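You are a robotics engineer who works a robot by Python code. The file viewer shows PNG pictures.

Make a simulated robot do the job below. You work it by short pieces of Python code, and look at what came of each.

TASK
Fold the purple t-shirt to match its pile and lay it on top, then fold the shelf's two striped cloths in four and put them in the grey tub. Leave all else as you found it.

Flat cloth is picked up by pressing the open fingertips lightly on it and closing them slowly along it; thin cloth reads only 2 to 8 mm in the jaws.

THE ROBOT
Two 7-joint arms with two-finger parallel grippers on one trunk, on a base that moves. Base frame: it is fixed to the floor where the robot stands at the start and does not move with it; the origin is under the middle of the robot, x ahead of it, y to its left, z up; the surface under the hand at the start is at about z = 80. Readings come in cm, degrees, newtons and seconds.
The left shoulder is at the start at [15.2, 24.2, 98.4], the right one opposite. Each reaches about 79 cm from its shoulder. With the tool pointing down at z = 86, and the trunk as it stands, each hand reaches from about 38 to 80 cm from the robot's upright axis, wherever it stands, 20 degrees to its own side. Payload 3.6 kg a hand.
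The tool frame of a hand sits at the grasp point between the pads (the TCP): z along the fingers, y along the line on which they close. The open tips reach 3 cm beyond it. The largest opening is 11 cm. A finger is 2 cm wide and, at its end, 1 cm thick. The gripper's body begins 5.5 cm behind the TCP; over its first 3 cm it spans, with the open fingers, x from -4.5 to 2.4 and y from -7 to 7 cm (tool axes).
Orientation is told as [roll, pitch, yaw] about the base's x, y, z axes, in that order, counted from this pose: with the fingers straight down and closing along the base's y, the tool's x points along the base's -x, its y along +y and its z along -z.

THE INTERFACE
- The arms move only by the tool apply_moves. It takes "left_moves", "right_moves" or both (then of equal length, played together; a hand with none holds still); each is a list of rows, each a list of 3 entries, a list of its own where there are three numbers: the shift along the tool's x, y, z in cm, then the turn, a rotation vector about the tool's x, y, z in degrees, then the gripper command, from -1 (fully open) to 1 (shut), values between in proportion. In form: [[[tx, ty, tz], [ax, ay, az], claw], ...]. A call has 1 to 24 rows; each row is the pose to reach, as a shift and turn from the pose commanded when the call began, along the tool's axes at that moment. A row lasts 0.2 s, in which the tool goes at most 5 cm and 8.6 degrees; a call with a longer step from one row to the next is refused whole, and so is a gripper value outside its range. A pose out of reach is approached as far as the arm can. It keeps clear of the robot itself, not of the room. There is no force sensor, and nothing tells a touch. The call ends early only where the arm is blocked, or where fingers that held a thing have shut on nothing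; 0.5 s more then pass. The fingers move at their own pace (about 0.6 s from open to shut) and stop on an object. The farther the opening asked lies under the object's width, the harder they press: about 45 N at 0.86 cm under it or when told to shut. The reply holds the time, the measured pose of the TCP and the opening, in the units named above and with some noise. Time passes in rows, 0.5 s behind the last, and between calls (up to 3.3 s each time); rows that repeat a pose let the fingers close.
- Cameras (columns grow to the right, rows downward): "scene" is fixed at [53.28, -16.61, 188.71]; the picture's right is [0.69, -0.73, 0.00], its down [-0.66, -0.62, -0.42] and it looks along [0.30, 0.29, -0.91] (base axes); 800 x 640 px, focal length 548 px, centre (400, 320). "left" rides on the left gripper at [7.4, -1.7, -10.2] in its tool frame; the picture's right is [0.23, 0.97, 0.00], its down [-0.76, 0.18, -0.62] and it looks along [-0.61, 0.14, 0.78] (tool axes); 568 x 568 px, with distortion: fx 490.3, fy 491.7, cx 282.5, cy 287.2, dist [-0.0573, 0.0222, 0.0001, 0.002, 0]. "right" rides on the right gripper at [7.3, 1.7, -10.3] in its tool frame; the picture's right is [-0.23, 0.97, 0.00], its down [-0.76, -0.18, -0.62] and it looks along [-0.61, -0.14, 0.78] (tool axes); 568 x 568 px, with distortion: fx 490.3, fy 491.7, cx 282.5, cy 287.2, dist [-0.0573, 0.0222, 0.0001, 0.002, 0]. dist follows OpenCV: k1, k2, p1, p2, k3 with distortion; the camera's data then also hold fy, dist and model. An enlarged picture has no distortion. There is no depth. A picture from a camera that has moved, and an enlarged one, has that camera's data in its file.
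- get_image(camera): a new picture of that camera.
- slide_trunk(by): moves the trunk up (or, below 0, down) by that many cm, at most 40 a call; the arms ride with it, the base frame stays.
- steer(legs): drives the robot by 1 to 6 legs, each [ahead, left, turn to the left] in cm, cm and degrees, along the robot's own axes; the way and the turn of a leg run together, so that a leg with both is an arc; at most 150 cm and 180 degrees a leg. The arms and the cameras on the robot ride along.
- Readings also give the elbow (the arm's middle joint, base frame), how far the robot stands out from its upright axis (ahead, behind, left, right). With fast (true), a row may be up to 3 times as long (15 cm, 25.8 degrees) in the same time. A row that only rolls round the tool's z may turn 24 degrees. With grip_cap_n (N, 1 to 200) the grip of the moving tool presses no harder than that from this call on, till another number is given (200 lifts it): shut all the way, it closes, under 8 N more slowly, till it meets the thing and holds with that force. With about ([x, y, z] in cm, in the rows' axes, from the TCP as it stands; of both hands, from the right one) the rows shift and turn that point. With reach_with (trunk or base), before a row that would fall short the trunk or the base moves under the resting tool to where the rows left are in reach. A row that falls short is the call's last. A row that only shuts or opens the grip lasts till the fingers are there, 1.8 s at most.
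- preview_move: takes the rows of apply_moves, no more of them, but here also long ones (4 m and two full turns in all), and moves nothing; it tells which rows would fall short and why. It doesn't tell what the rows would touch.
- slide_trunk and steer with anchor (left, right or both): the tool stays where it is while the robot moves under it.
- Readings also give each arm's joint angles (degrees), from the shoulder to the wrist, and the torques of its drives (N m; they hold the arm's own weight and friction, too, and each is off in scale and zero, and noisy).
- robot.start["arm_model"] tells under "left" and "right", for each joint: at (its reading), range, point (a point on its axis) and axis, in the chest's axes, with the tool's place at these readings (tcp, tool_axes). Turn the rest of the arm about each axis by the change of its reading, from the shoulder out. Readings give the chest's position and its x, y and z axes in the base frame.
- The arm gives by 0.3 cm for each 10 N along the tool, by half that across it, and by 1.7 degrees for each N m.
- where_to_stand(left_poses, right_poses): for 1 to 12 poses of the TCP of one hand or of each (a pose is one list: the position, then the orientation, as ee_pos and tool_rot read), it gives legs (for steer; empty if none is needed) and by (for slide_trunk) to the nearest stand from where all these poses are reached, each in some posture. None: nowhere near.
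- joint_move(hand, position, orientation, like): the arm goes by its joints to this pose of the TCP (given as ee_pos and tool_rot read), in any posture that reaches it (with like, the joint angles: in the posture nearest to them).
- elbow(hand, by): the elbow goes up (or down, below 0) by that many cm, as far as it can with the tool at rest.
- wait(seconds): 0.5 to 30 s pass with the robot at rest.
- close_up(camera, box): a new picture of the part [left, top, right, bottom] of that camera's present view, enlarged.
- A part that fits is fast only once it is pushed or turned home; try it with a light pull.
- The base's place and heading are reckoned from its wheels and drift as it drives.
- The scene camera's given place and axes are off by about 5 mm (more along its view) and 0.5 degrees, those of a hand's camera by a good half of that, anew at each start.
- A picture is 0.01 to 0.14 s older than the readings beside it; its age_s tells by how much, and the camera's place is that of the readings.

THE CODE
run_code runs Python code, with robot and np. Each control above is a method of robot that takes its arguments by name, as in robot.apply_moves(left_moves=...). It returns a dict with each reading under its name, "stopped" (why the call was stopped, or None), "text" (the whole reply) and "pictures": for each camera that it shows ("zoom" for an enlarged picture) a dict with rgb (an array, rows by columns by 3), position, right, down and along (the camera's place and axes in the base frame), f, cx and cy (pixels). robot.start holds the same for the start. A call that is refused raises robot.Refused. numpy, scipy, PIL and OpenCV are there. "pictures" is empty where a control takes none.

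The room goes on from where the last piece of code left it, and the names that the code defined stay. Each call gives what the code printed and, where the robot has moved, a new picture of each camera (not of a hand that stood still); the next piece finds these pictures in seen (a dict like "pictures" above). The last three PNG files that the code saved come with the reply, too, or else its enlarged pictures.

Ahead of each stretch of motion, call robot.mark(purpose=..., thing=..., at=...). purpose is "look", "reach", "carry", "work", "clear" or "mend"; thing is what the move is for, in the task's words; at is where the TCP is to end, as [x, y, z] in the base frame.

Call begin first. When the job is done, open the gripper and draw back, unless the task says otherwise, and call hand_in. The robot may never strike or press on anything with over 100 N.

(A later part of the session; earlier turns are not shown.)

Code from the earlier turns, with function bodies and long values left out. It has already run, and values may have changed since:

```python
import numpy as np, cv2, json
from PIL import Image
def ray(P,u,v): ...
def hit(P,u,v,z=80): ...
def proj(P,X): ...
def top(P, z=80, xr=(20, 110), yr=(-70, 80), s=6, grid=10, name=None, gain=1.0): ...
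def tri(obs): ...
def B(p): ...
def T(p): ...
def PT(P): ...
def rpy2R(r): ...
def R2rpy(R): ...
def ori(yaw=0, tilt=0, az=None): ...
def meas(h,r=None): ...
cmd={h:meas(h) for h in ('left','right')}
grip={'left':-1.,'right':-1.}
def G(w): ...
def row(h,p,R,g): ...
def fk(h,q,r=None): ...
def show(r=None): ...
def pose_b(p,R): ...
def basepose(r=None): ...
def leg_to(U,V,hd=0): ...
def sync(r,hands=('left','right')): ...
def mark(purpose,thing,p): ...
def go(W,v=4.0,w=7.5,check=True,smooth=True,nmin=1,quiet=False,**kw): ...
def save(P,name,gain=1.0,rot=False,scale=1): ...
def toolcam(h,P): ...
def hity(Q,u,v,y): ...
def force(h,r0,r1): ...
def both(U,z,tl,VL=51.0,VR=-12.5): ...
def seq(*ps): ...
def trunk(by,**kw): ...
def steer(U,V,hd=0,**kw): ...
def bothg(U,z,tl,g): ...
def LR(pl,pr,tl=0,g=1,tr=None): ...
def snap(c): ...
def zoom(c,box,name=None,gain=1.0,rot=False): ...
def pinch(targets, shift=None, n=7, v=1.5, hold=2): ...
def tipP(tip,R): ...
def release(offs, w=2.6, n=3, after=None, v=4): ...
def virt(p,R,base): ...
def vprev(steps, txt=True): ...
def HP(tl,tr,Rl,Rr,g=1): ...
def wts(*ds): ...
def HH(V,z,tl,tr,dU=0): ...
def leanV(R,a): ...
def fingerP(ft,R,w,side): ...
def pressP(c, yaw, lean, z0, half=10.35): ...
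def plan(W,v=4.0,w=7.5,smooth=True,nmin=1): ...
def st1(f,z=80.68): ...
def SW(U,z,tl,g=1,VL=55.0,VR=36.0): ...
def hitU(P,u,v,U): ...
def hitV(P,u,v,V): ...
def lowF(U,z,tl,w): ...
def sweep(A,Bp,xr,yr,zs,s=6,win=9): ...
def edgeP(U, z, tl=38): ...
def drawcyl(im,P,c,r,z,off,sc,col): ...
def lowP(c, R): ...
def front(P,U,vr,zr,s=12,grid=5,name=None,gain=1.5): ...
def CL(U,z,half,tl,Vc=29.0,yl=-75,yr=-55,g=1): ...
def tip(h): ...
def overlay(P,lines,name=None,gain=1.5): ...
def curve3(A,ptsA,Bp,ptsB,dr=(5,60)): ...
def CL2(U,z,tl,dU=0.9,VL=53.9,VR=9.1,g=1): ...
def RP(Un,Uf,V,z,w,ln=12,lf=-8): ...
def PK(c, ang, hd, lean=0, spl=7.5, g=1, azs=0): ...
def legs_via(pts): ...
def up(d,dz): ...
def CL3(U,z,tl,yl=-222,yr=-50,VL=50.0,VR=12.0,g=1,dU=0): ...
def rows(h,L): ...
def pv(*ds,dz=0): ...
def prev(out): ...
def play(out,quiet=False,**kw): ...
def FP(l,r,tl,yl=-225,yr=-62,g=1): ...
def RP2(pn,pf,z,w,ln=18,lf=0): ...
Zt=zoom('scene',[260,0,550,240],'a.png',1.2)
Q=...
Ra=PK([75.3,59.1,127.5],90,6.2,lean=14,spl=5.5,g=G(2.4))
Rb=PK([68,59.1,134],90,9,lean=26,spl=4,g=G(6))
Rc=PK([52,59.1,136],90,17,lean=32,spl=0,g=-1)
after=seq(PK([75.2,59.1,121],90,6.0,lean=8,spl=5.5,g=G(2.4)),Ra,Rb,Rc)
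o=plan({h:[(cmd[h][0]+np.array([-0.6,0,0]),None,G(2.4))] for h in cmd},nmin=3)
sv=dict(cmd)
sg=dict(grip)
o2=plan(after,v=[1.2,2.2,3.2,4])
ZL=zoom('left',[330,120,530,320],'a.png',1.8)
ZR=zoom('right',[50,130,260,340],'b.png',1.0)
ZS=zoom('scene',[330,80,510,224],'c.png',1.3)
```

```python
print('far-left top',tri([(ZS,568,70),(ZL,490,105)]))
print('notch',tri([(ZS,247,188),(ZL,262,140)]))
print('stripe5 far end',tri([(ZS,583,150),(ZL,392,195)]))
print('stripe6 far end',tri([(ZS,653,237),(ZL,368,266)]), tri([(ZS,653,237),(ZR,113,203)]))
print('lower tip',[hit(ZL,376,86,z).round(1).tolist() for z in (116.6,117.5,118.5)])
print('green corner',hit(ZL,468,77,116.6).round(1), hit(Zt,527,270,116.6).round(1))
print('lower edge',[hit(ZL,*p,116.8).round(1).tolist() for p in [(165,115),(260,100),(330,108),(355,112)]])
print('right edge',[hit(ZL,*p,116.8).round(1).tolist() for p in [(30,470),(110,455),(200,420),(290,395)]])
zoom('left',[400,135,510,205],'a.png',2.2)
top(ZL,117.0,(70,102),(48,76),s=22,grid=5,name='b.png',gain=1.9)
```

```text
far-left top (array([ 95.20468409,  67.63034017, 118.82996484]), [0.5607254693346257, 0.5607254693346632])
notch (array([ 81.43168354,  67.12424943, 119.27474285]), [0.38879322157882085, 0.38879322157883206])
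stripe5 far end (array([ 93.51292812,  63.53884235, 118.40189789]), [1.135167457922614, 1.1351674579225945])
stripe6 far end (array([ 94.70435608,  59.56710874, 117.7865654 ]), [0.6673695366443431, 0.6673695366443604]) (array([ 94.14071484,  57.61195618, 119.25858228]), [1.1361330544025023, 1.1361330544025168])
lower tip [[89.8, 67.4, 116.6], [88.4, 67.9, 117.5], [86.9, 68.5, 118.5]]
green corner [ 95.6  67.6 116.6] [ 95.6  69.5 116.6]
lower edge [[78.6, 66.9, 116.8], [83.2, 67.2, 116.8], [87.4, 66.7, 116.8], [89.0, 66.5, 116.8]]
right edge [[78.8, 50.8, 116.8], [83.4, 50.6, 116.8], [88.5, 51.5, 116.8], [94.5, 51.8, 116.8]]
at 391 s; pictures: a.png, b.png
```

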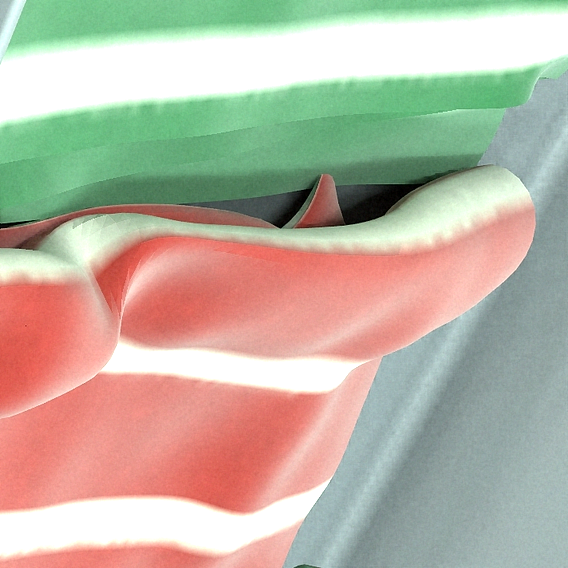

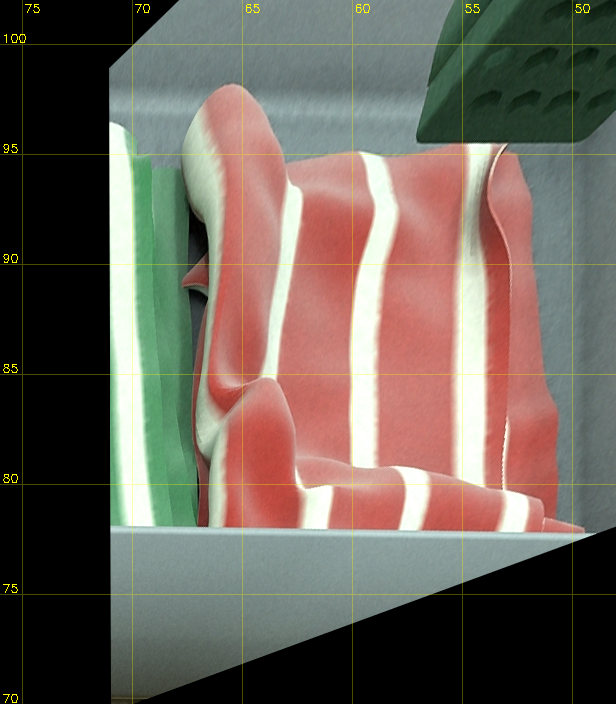

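```python
def sh(P,d): Q=dict(P); Q['position']=np.array(P['position'])+np.array(d); return Q
L17=snap('left'); R17=snap('right'); S17=snap('scene')
# tub rim corner and green stripes as references
for dv in (1.0,1.5,2.0):
    A_=sh(ZL,[0,dv,0]); print(dv)
    for nm,s,l in (('far-left top',(568,70),(490,105)),('notch',(247,188),(262,140)),('stripe5 end',(583,150),(392,195)),('stripe6 end',(653,237),(368,266)),('stripe5 kink',(160,268),(150,228))):
        X,e=tri([(ZS,*s),(A_,*l)]); print('  ',nm,X.round(1),round(e[0],2))
A_=sh(ZL,[0,1.7,0])
print(curve3(A_,[(470,95),(400,112),(340,118),(270,113),(210,130),(160,135)],ZS,[(38,275),(100,235),(150,195),(200,180),(247,186),(270,155),(350,112),(450,80),(545,63),(572,72)],dr=(25,70)))
print(curve3(A_,[(130,248),(270,187),(330,192),(385,194)],ZS,[(70,308),(120,282),(160,268),(290,256),(400,202),(520,157),(583,150)],dr=(25,70)))
print(curve3(A_,[(95,348),(145,290),(250,277),(310,282),(365,268)],ZS,[(118,422),(180,385),(245,358),(300,368),(420,325),(520,285),(580,250),(653,237)],dr=(25,70)))
```

```text
1.0
   far-left top [ 95.7  68.3 118.3] 0.34
   notch [ 81.8  67.8 118.8] 0.18
   stripe5 end [ 94.   64.2 117.9] 0.92
   stripe6 end [ 95.2  60.2 117.3] 0.45
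   stripe5 kink [ 77.1  65.1 119.4] 0.12
1.5
   far-left top [ 96.   68.7 118.1] 0.22
   notch [ 82.   68.1 118.5] 0.07
   stripe5 end [ 94.2  64.5 117.6] 0.81
   stripe6 end [ 95.4  60.5 117. ] 0.34
   stripe5 kink [ 77.3  65.4 119.1] 0.02
2.0
   far-left top [ 96.2  69.  117.8] 0.11
   notch [ 82.2  68.5 118.3] 0.04
   stripe5 end [ 94.5  64.8 117.4] 0.71
   stripe6 end [ 95.7  60.8 116.8] 0.23
   stripe5 kink [ 77.5  65.7 118.8] 0.08
[[[92.9, 69.7, 118.6]], [[88.0, 69.5, 119.2]], [[85.0, 69.3, 119.0]], [[82.5, 69.0, 117.9]], [[78.6, 69.1, 118.9]], [[76.8, 68.8, 118.4]]]
[[[76.3, 65.2, 119.4]], [[84.9, 65.7, 117.5]], [[87.9, 65.6, 118.1]], [[91.0, 65.4, 118.4]]]
[[[77.3, 60.4, 118.8]], [[81.5, 61.0, 116.6]], [[87.4, 60.9, 116.7]], [[90.6, 60.7, 117.4]], [[94.2, 60.9, 117.3]]]
at 391 s; pictures: none, as the robot has not moved
```

```python
a=robot.start['pictures']['scene']['rgb']; b=S17['rgb']
Image.fromarray(np.hstack([a,b])).save('a.png')
zoom('scene',[235,145,375,305],'b.png',1.5)
zoom('right',[270,80,510,320],'c.png',1.2)
```

```text
at 391 s; pictures: a.png, b.png, c.png
```

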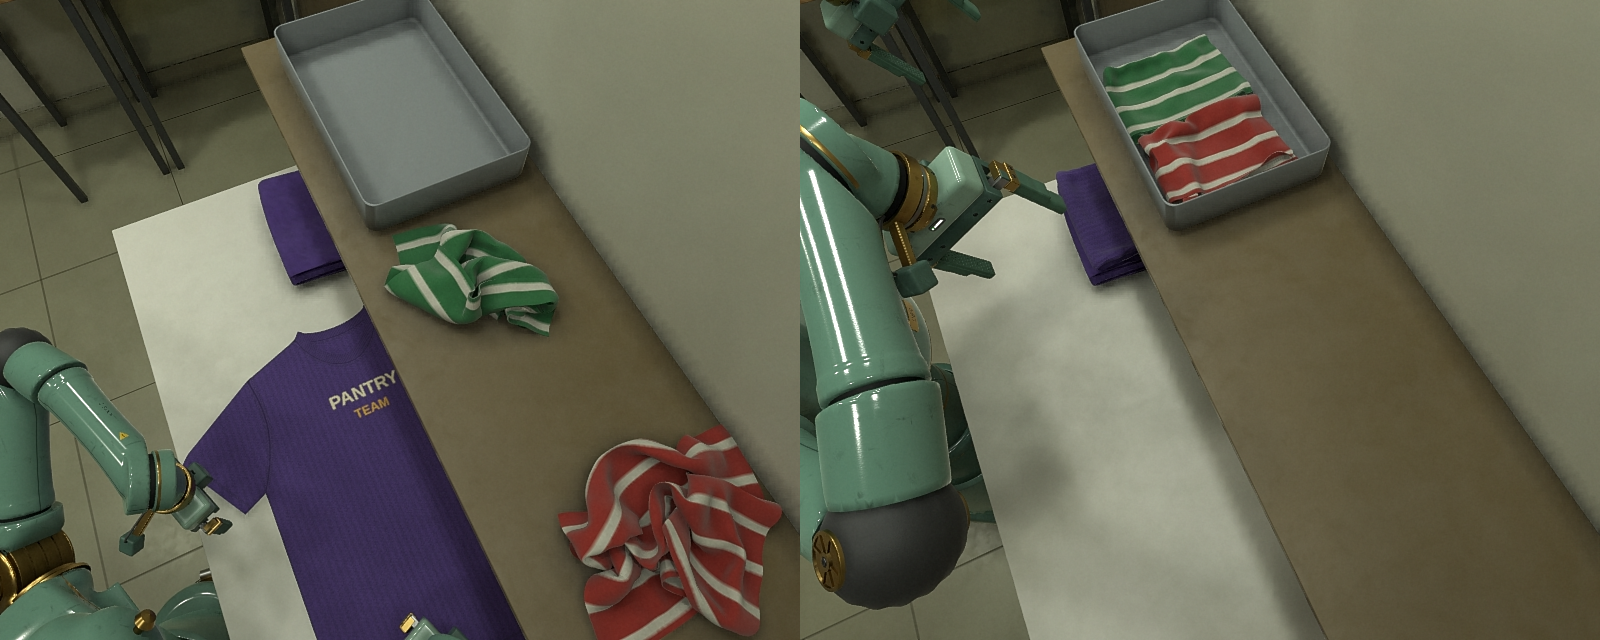

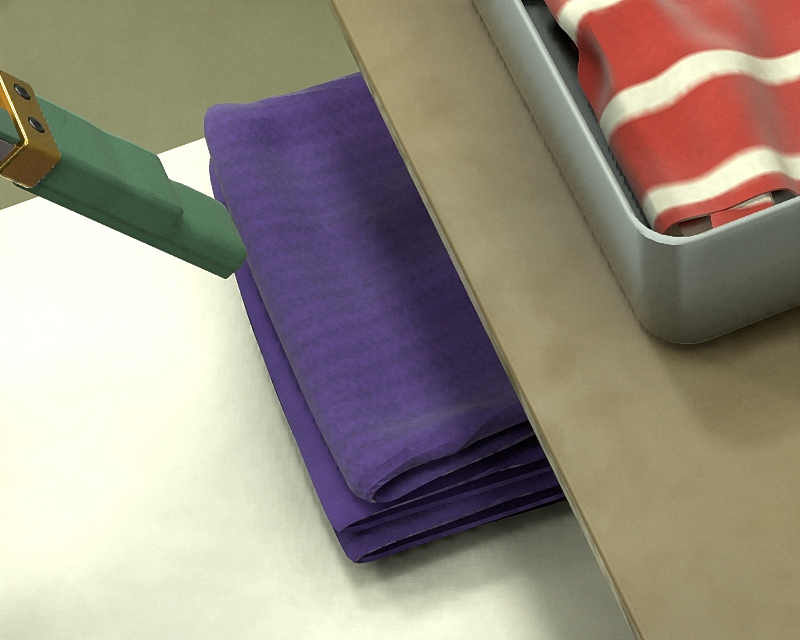

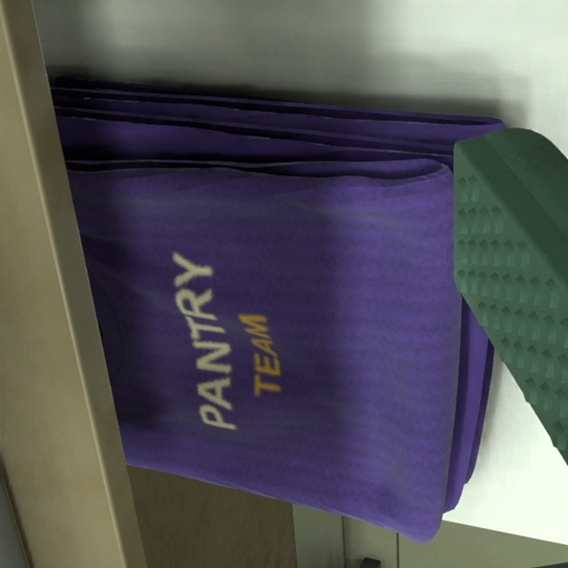

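Request:
hand_in()

```text
Handed in.
```

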